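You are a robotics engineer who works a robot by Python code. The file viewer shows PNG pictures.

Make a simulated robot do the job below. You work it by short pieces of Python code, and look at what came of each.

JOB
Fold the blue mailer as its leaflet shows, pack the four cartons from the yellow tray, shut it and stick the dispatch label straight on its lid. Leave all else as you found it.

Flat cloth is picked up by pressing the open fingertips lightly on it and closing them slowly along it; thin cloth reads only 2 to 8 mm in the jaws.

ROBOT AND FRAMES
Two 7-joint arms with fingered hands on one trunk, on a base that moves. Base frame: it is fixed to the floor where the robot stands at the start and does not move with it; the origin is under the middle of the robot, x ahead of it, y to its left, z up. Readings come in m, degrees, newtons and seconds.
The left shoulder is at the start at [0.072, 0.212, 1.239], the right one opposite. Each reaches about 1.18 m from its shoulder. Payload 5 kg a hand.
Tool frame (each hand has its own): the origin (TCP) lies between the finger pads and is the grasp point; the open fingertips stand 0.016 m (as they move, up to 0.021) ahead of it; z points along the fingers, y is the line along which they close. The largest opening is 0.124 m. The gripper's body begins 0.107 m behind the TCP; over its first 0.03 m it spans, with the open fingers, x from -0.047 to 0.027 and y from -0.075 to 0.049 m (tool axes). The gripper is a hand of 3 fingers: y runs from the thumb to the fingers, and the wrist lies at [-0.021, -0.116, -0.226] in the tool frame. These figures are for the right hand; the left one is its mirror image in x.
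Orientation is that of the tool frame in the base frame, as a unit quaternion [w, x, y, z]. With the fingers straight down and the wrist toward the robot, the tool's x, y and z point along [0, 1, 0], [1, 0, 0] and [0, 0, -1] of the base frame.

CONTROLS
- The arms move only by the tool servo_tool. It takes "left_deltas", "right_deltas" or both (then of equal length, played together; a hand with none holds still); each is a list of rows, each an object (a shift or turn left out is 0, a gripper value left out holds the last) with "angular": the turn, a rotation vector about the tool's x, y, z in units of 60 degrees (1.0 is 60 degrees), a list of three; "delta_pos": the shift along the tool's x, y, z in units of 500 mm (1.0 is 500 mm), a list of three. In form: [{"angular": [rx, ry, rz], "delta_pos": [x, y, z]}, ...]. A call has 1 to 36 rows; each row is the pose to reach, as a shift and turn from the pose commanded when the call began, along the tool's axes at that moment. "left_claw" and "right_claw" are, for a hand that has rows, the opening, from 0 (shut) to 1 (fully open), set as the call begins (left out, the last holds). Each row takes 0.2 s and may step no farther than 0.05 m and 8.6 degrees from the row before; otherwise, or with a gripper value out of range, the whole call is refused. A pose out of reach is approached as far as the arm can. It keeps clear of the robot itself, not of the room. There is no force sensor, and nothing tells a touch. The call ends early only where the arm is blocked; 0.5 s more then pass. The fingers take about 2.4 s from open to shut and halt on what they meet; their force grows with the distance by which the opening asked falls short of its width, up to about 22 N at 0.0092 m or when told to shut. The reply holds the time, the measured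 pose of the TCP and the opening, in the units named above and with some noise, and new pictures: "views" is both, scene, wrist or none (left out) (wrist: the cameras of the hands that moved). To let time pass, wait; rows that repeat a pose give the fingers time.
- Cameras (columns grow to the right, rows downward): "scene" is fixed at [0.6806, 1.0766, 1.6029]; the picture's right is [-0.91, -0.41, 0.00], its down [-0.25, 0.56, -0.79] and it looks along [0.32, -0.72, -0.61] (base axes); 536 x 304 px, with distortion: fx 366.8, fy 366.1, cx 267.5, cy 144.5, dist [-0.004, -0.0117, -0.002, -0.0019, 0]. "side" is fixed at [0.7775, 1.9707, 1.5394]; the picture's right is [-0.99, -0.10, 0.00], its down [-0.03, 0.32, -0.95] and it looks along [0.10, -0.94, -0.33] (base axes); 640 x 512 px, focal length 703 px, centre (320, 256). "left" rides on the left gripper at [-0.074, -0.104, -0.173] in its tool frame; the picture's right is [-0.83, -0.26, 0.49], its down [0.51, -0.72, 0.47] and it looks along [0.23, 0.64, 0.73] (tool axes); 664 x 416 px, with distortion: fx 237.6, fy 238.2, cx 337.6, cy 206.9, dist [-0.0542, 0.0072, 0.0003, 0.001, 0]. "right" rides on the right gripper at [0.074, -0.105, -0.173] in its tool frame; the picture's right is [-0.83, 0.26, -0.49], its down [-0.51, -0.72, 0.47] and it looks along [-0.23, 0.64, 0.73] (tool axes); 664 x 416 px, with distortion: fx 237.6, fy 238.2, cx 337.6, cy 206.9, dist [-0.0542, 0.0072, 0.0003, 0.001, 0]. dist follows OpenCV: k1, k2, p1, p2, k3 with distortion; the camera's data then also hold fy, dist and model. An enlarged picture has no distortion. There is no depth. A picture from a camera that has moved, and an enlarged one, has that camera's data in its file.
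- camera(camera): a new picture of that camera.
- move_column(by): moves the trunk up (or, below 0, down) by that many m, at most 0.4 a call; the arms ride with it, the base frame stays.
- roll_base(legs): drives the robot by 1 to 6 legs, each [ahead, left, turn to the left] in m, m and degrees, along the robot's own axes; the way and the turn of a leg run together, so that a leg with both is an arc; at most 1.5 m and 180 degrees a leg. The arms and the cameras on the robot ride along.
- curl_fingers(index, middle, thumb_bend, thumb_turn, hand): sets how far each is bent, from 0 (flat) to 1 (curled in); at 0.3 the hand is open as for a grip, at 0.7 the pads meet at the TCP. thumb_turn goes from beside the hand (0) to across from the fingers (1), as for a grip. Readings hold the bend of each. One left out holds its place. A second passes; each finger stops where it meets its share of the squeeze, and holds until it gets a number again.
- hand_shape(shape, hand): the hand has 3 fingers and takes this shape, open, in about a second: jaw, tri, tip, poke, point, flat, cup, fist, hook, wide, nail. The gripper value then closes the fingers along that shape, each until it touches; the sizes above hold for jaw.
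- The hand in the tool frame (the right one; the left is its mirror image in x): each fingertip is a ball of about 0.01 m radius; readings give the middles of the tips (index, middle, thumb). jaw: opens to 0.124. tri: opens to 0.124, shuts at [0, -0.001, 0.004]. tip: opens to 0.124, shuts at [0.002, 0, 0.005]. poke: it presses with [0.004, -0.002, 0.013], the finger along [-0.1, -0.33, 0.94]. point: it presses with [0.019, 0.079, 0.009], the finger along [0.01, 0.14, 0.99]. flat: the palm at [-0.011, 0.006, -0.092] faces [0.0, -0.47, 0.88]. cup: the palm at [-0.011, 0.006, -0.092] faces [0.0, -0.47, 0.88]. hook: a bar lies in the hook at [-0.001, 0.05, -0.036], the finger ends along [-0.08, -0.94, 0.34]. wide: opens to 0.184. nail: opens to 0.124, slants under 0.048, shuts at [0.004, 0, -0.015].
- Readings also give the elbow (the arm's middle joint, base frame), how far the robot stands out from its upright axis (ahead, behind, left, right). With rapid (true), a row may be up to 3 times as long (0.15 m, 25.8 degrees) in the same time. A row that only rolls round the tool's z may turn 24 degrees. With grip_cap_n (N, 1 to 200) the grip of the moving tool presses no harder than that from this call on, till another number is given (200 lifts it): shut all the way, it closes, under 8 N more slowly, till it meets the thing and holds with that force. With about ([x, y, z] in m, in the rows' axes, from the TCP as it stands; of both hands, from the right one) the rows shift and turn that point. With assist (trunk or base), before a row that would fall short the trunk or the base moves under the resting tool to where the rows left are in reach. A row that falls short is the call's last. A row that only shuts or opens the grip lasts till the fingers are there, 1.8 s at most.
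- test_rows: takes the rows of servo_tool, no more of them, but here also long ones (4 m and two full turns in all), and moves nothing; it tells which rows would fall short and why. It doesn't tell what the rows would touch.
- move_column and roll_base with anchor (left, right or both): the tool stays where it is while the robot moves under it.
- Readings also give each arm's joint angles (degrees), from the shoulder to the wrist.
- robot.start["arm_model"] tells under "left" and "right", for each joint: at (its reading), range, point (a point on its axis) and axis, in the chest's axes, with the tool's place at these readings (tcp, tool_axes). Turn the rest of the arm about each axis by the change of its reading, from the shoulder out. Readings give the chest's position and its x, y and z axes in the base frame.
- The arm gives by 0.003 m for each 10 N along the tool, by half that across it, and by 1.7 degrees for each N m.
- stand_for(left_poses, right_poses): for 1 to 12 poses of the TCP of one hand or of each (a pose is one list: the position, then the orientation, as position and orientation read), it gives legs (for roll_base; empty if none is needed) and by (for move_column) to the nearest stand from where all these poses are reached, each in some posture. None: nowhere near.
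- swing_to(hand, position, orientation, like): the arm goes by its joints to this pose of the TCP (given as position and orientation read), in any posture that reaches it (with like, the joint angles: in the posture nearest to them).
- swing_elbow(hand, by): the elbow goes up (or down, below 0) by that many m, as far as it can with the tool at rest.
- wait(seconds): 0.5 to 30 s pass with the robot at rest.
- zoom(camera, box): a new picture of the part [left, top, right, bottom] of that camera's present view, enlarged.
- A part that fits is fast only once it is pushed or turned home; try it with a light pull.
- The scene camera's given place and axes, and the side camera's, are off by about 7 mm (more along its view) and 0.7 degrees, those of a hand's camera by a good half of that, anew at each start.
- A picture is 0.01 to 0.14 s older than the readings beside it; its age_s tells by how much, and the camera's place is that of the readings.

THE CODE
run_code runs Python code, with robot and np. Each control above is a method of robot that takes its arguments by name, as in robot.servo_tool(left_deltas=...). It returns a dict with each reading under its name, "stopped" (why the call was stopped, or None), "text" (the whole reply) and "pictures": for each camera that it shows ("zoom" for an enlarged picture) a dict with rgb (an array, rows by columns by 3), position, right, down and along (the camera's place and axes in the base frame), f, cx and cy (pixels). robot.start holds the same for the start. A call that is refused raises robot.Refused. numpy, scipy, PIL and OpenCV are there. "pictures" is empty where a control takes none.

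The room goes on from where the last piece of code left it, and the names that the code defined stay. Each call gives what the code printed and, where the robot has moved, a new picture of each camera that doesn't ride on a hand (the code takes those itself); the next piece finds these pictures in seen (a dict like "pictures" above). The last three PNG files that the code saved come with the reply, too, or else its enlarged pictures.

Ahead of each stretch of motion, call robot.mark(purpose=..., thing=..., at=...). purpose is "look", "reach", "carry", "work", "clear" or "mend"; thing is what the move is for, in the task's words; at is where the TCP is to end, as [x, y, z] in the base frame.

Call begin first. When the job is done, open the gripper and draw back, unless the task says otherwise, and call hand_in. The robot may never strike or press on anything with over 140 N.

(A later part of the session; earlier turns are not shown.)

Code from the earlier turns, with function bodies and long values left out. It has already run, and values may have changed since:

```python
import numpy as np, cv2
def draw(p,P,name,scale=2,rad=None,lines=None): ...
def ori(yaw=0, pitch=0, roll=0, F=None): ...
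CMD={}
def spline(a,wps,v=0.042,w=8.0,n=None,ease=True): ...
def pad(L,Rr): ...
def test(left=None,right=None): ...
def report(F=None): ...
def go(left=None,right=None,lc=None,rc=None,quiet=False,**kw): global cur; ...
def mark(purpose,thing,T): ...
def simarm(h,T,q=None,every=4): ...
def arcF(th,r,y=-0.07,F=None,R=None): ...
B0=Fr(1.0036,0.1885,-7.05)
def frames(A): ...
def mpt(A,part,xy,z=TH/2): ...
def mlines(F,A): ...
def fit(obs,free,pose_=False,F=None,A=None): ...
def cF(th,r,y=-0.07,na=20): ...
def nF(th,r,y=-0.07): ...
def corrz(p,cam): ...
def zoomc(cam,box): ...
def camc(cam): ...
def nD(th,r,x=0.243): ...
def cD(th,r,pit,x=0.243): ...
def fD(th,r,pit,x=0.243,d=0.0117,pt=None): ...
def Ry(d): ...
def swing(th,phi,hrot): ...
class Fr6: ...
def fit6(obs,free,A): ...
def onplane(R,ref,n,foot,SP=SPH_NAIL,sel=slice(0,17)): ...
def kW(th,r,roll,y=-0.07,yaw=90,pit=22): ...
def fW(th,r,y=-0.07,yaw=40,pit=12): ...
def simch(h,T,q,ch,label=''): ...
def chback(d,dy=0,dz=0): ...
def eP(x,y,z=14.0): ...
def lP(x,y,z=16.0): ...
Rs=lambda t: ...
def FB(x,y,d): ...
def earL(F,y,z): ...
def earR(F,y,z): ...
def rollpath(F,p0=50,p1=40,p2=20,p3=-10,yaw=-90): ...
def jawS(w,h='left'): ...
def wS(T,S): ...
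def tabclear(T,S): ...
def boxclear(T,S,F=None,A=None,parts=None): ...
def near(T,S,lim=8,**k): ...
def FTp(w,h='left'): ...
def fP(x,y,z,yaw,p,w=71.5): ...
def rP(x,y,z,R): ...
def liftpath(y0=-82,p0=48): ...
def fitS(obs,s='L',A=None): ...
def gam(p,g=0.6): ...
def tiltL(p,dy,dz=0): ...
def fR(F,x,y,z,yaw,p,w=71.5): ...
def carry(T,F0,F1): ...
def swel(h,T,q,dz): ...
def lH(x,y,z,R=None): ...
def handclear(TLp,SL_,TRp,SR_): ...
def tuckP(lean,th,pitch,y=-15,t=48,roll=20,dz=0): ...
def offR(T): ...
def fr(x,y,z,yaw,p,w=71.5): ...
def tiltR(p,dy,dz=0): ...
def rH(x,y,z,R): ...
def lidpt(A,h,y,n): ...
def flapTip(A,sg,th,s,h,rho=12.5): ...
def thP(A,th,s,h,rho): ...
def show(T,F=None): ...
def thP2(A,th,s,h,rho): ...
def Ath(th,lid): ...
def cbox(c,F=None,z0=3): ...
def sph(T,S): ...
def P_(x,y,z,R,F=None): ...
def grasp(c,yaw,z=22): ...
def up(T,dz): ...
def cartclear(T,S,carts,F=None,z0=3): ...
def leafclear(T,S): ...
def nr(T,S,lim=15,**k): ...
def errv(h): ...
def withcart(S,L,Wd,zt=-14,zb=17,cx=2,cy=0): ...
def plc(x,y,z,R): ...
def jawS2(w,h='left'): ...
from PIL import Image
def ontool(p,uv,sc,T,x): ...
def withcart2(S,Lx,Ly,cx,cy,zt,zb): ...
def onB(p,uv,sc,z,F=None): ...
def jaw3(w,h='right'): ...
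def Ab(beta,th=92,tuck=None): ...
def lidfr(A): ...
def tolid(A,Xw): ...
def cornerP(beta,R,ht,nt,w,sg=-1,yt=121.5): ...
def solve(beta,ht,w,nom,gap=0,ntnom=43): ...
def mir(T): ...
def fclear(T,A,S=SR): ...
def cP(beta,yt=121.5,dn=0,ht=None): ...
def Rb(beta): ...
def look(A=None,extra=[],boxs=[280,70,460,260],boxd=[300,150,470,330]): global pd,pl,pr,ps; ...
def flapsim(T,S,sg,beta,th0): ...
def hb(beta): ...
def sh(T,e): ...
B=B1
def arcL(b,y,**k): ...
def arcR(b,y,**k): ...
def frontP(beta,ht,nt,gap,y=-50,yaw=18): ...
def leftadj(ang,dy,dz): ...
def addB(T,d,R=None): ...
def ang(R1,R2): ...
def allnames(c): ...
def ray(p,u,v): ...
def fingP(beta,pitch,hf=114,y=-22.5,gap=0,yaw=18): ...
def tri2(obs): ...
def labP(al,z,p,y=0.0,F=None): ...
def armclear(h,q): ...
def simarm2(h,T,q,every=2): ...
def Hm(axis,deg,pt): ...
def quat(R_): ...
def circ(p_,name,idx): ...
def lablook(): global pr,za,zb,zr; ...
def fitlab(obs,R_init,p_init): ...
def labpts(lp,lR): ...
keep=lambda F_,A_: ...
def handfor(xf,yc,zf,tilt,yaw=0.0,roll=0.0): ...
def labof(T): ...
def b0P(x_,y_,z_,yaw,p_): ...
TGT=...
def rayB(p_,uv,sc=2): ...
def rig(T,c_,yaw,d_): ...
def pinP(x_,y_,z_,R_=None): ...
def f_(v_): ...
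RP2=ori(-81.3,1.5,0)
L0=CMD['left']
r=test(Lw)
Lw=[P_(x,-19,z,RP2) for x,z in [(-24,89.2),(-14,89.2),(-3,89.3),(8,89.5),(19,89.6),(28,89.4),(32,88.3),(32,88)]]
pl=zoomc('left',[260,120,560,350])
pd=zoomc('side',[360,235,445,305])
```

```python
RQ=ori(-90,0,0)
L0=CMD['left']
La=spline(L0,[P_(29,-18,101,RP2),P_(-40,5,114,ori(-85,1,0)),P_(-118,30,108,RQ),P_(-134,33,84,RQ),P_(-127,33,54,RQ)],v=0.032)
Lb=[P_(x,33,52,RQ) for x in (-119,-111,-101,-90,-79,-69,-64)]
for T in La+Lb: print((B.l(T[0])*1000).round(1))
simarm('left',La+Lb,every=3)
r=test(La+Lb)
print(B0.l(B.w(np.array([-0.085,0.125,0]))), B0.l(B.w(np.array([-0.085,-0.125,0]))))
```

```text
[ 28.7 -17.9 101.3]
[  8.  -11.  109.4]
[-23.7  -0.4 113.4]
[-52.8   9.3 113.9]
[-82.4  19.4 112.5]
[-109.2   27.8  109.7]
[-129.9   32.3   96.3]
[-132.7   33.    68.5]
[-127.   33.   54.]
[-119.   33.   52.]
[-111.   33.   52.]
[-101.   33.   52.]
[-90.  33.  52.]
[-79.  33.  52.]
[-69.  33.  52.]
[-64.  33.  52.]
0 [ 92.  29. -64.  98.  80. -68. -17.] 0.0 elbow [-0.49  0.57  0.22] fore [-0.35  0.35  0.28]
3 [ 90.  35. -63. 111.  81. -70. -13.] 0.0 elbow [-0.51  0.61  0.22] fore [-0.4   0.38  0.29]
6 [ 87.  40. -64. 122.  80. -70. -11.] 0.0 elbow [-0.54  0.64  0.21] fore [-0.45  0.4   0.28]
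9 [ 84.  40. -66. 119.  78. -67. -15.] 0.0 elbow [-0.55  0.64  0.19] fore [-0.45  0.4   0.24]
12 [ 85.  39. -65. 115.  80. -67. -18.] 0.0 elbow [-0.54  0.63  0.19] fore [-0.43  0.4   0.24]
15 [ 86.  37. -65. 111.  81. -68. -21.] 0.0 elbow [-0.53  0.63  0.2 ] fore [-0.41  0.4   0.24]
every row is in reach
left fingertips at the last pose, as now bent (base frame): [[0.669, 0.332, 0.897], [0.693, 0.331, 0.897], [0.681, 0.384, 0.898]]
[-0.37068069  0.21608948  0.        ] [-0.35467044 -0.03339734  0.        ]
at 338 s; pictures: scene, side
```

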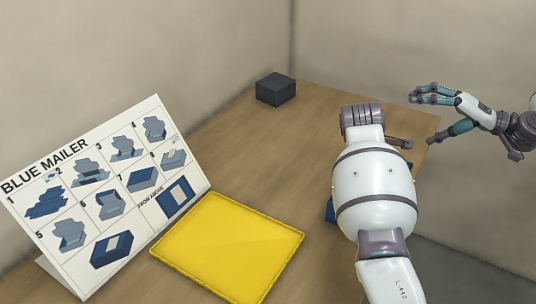

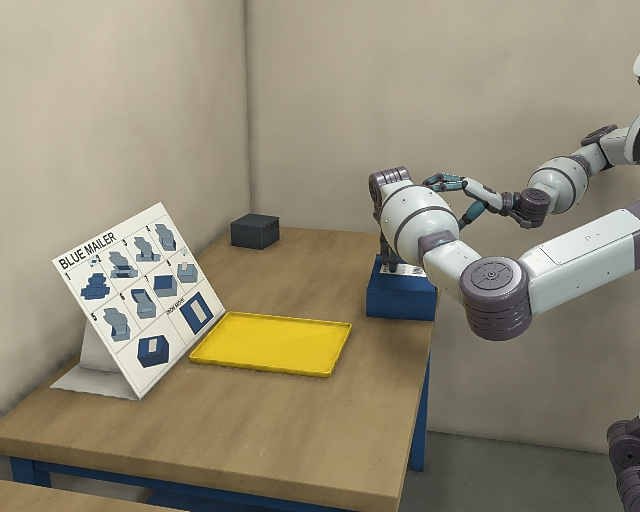

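```python
La=spline(L0,[P_(29,-18,101,RP2),P_(-40,5,114,ori(-85,1,0)),P_(-118,32,108,RQ),P_(-134,38,80,RQ),P_(-127,40,39,RQ)],v=0.032)
Lb=[P_(x,40,36,RQ) for x in (-119,-111,-101,-90,-79,-70,-66)]
r=test(La+Lb); assert 'short' not in r['text']
mark('carry','blue mailer: push it back from the table edge',Lb)
go(La+Lb)
pl=camc('left'); draw(pl,None,'l.png',scale=1.5)
pd=zoomc('side',[345,235,445,325]); draw(pd,None,'d.png',scale=1.5)
```

```text
every row is in reach
left fingertips at the last pose, as now bent (base frame): [[0.667, 0.34, 0.881], [0.691, 0.338, 0.881], [0.678, 0.39, 0.882]]
left tcp [-67.   42.6  37.1] err [-1.   2.6  1.1] 0.4 gap 0.0297 [0.6, 0.59, 0.6, 1.0] q [ 85  39 -66 112  81 -66 -22] elbow(B0) [-0.54  0.63  0.19]
   tips [[-75.3, 17.6, 32.2], [-52.6, 15.9, 30.3], [-66.6, 69.7, 33.3]] tool [[-8.2, 25.0, 4.8], [14.5, 26.6, 6.8], [0.2, -27.1, 3.9]]
right tcp [ -69.5 -182.4  179.5] err [0.7 1.1 0. ] 0.2 gap 0.1165 [0.31, 0.3, 0.34, 0.97] q [ 65  78 -70 141 -46 -57 108] elbow(B0) [-0.81 -0.52  0.29]
   tips [[-31.9, -170.4, 238.9], [-29.2, -194.6, 238.9], [-102.7, -185.5, 116.5]] tool [[8.7, 70.7, 3.8], [-15.6, 71.0, 4.4], [-0.3, -71.3, 2.4]]
t 343.3 chest [-0.907  0.156  0.4  ] stopped None
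at 344 s; pictures: scene, side, l.png, d.png
```

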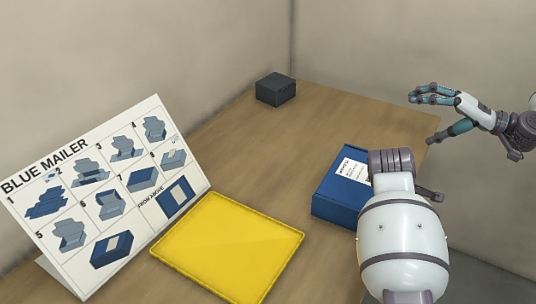

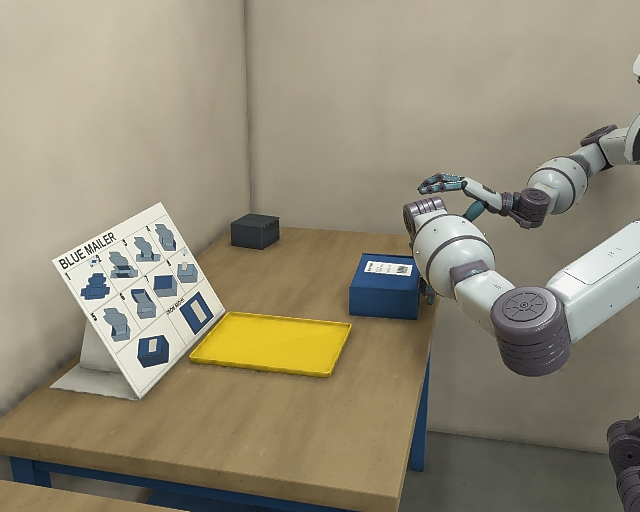

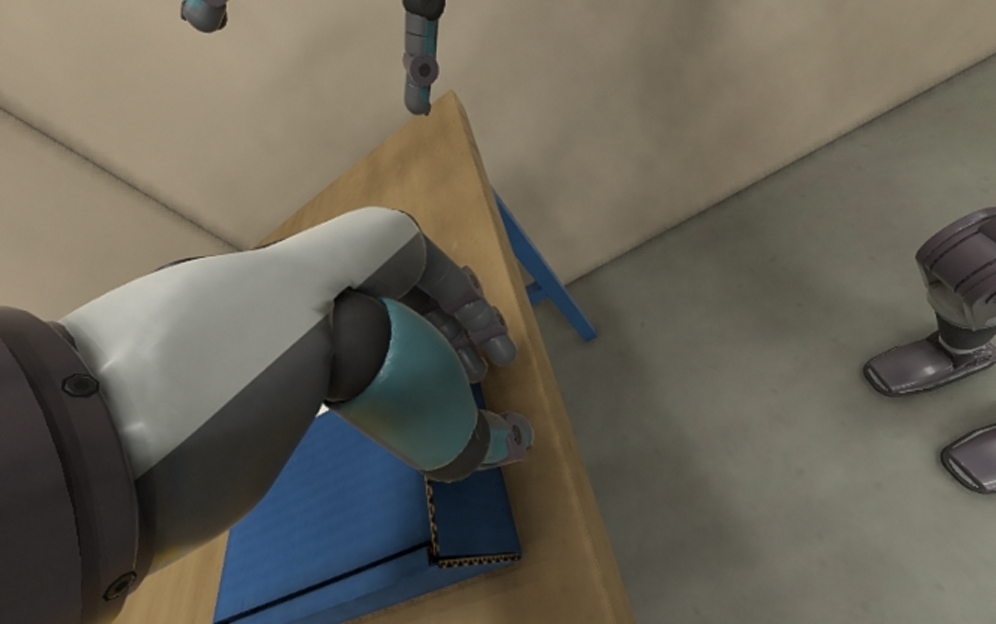

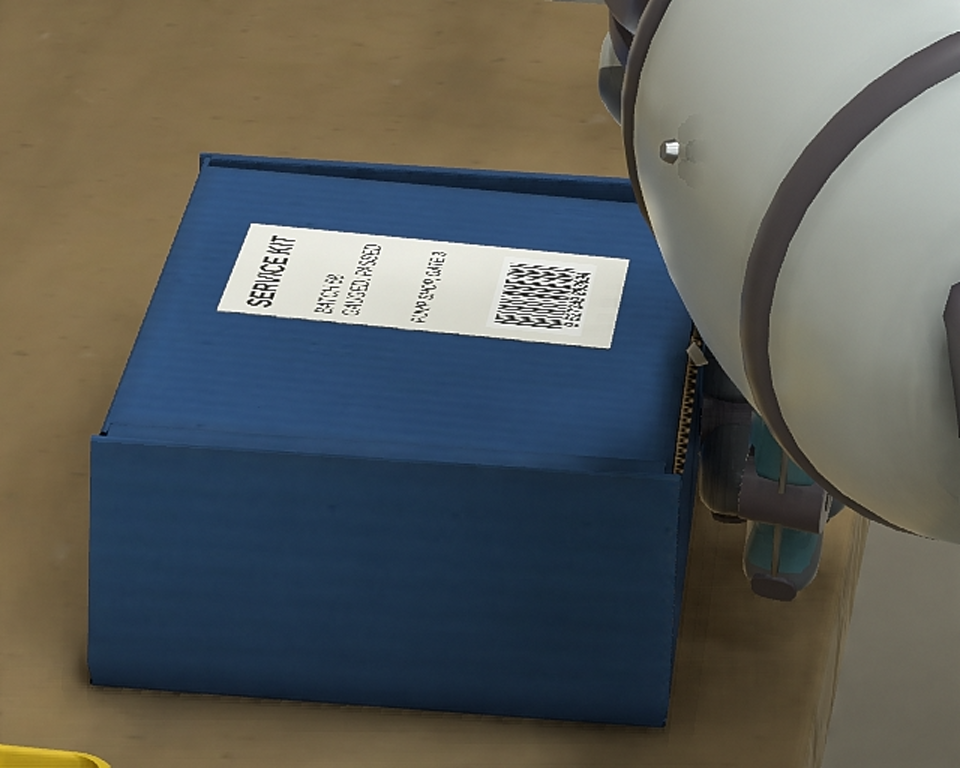

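```python
L0=CMD['left']
Lc=spline(L0,[P_(-84,42,44,RQ),P_(-100,60,110,ori(-85,3,0)),P_(-105,150,200,ori(-70,15,0))],v=0.03)
simarm('left',Lc,every=3)
r=test(Lc); assert 'short' not in r['text']
mark('clear','blue mailer',Lc)
go(Lc,lc=1.0)
pl=camc('left'); draw(pl,None,'l.png',scale=1.5)
pd=zoomc('side',[335,235,435,325]); draw(pd,None,'d.png',scale=1.5)
ps=zoomc('scene',[295,125,415,240]); draw(ps,None,'s.png',scale=1.5)
```

```text
0 [ 84.  39. -66. 113.  80. -67. -20.] 0.0 elbow [-0.54  0.64  0.19] fore [-0.43  0.41  0.24]
3 [ 86.  44. -61. 121.  82. -66. -11.] 0.0 elbow [-0.56  0.67  0.22] fore [-0.45  0.44  0.29]
6 [ 84.  54. -54. 128.  83. -60.  -4.] 0.0 elbow [-0.61  0.73  0.24] fore [-0.5   0.51  0.32]
8 [ 82.  61. -50. 131.  85. -55.  -3.] 0.0 elbow [-0.66  0.77  0.26] fore [-0.53  0.55  0.34]
every row is in reach
left fingertips at the last pose, as now bent (base frame): [[0.643, 0.45, 1.052], [0.666, 0.457, 1.052], [0.637, 0.5, 1.039]]
left tcp [-106.   152.2  200.2] err [-1.   2.2  0.2] 0.3 gap 0.1172 [0.3, 0.3, 0.33, 0.97] q [ 81  61 -49 131  86 -55  -4] elbow(B0) [-0.66  0.77  0.26]
   tips [[-91.5, 83.7, 214.9], [-67.0, 89.7, 214.3], [-129.0, 217.2, 179.0]] tool [[-9.5, 70.7, 4.0], [15.6, 73.1, 5.3], [0.3, -72.1, 2.4]]
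right tcp [ -69.3 -182.6  179.2] err [ 0.9  1.  -0.3] 0.1 gap 0.1165 [0.31, 0.3, 0.34, 0.97] q [ 65  78 -70 141 -46 -57 108] elbow(B0) [-0.81 -0.52  0.3 ]
   tips [[-31.6, -170.6, 238.6], [-28.9, -194.8, 238.5], [-102.6, -185.7, 116.2]] tool [[8.7, 70.7, 3.8], [-15.6, 71.0, 4.4], [-0.3, -71.3, 2.4]]
t 348.0 chest [-0.906  0.156  0.399] stopped None
at 349 s; pictures: scene, side, l.png, d.png, s.png
```

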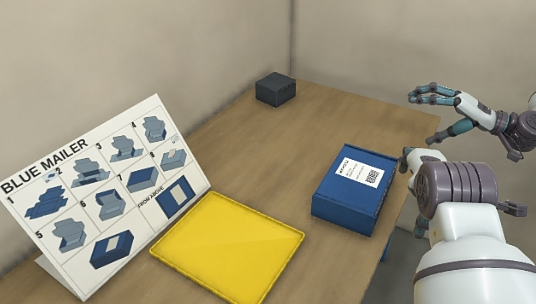

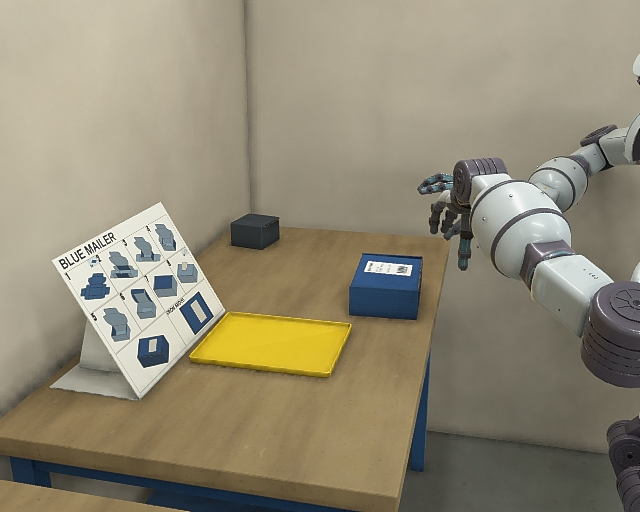

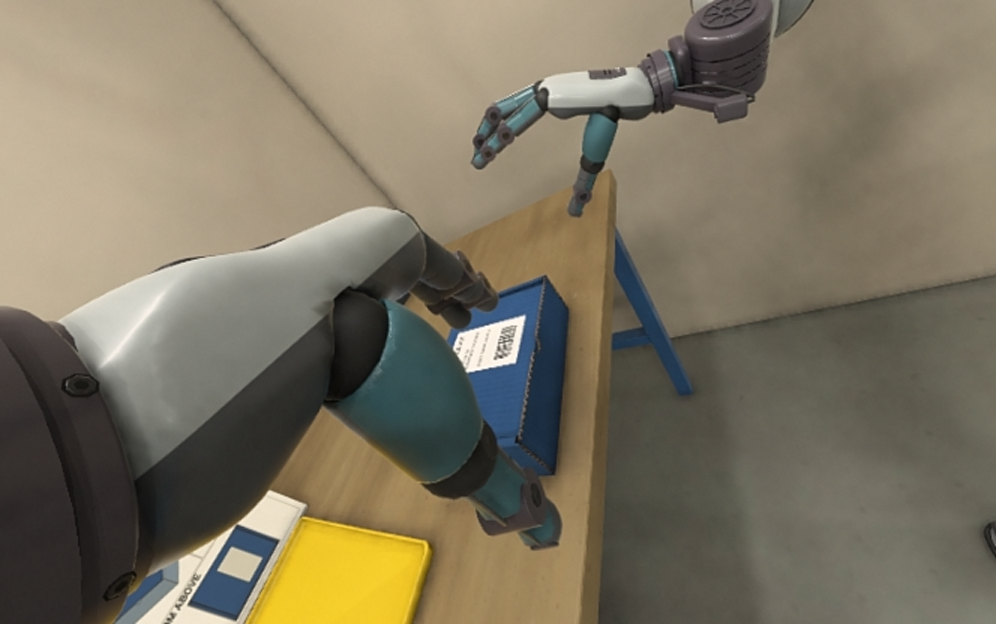

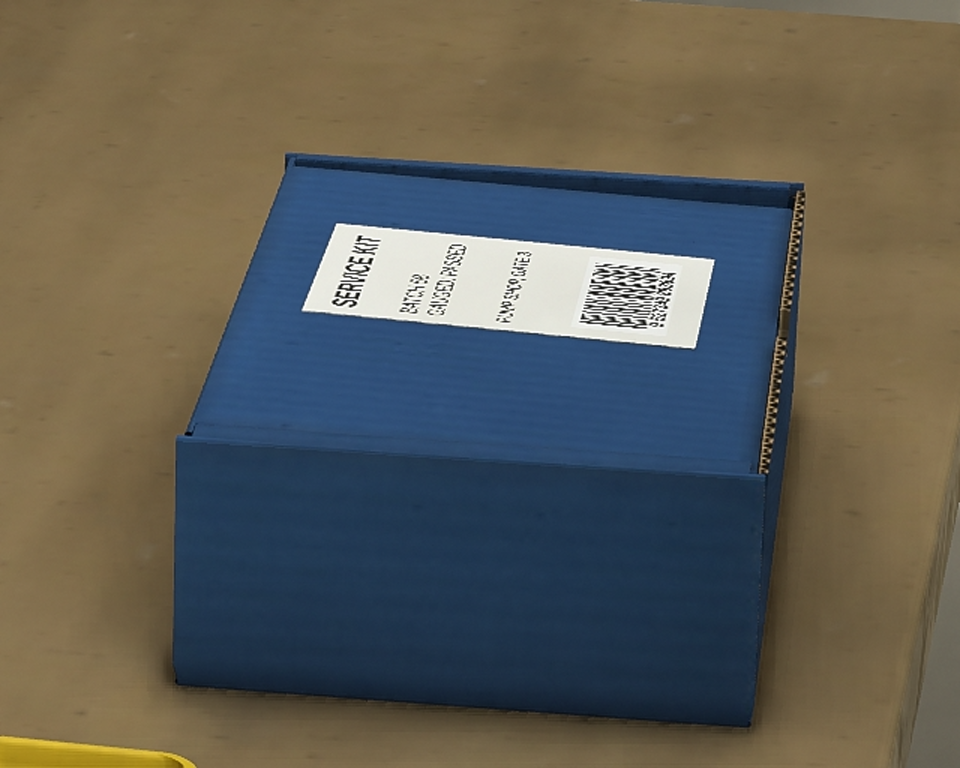

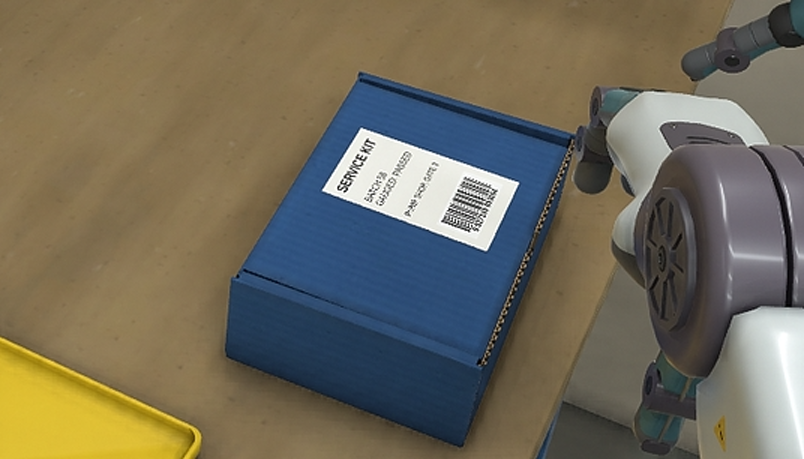

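```python
def a_(p,q): d=np.array(q)-np.array(p); return np.degrees(np.arctan2(d[1],d[0]))
zz=lambda x: 73.5+ (x-45)/80*1.8
def lid(uv):
    X=onB(ps,uv,1.5,74); return onB(ps,uv,1.5,zz(X[0]))
lab=[lid(u) for u in [(361,127),(519,182),(487,252),(322,191)]]
ld=[lid(u) for u in [(361,80),(566,149),(478,357),(242,269)]]
print(np.array(lab)); print(np.array(ld))
print('label long',a_(lab[1],lab[0]),a_(lab[2],lab[3]),'short',a_(lab[0],lab[3])-90,a_(lab[1],lab[2])-90)
print('lid  sides',a_(ld[1],ld[0]),a_(ld[2],ld[3]),'back/front',a_(ld[0],ld[3])-90,a_(ld[1],ld[2])-90)
print('offset',np.mean(lab,0)-np.mean(ld,0))
s0=robot.start['pictures']['scene']['rgb']; s1=robot.camera(camera='scene')['pictures']['scene']['rgb']
Image.fromarray(cv2.resize(np.vstack([s0,s1]),None,fx=1.6,fy=1.6,interpolation=cv2.INTER_CUBIC)).save('cmp.png')
pz=zoomc('scene',[0,90,220,304]); draw(pz,None,'leaf.png',scale=2)
pr=zoomc('right',[0,100,400,416]); draw(pr,None,'r.png',scale=1.6)
```

```text
[[ 94.9 -60.4  74.6]
 [-19.3 -55.6  72. ]
 [-17.3  21.7  72.1]
 [ 96.8  17.   74.7]]
[[ 112.1 -112.6   75. ]
 [ -40.2 -105.8   71.6]
 [ -35.3  112.3   71.7]
 [ 117.3  111.    75.1]]
label long -2.4068122475287983 -2.3587906244646093 short -1.4062031321430766 -1.4820957204982363
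lid  sides -2.556485306289627 -0.48809116369576827 back/front -1.3322198538696313 -1.2870339172493317
offset [  0.3  -20.55   0.  ]
at 351 s; pictures: cmp.png, leaf.png, r.png
```

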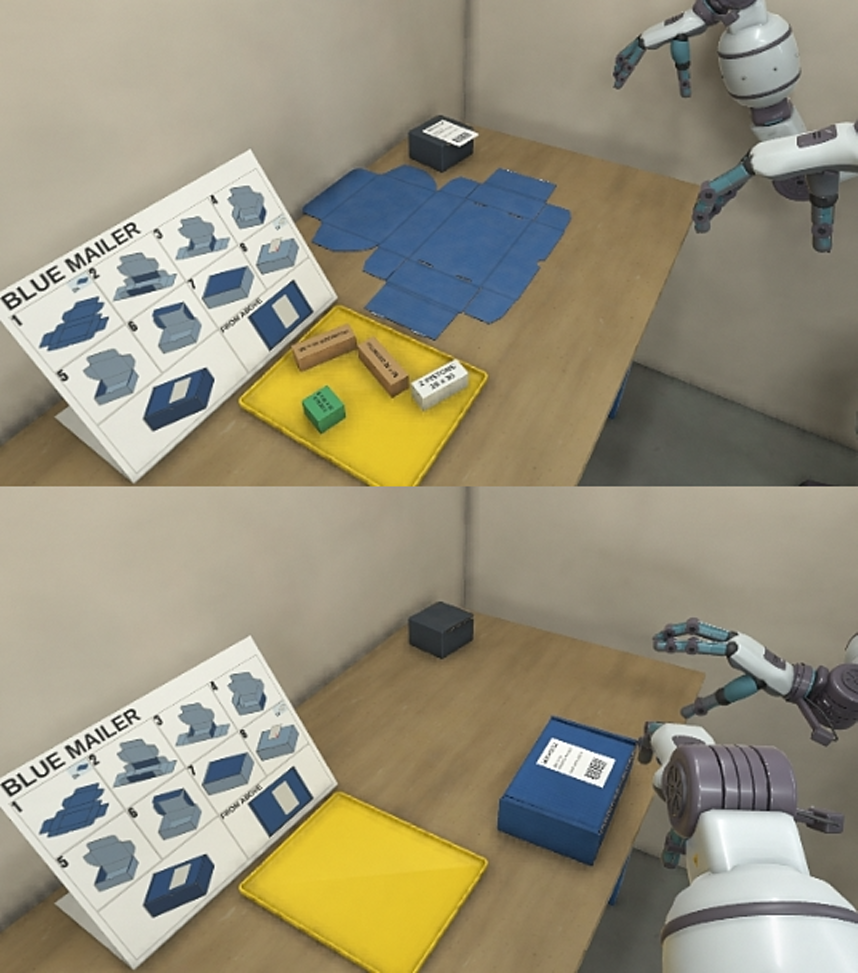

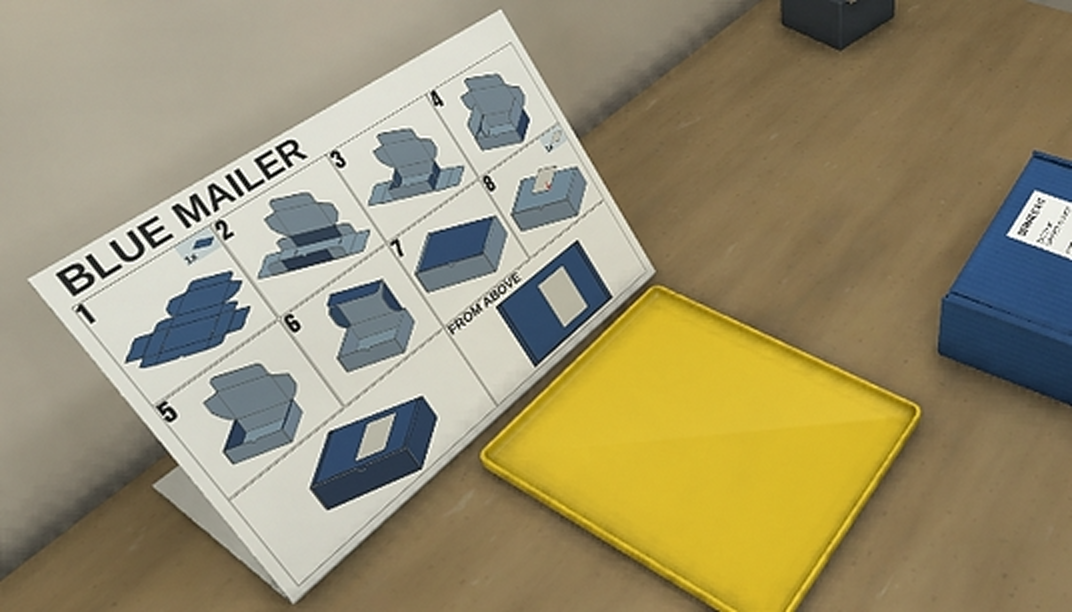

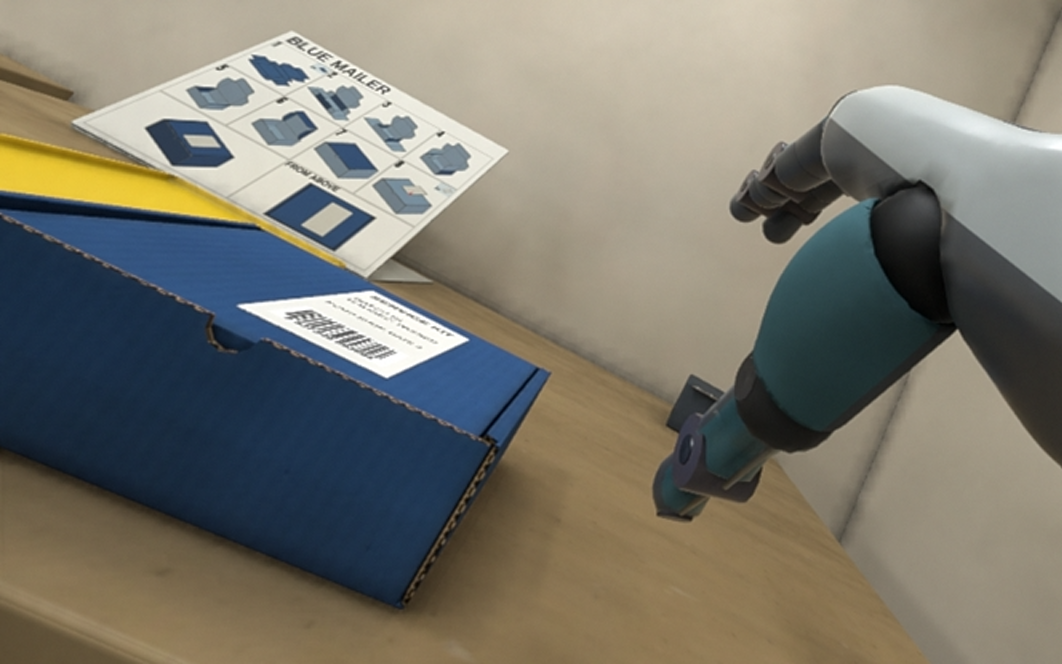

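Request:
hand_in()

```text
Handed in.
```

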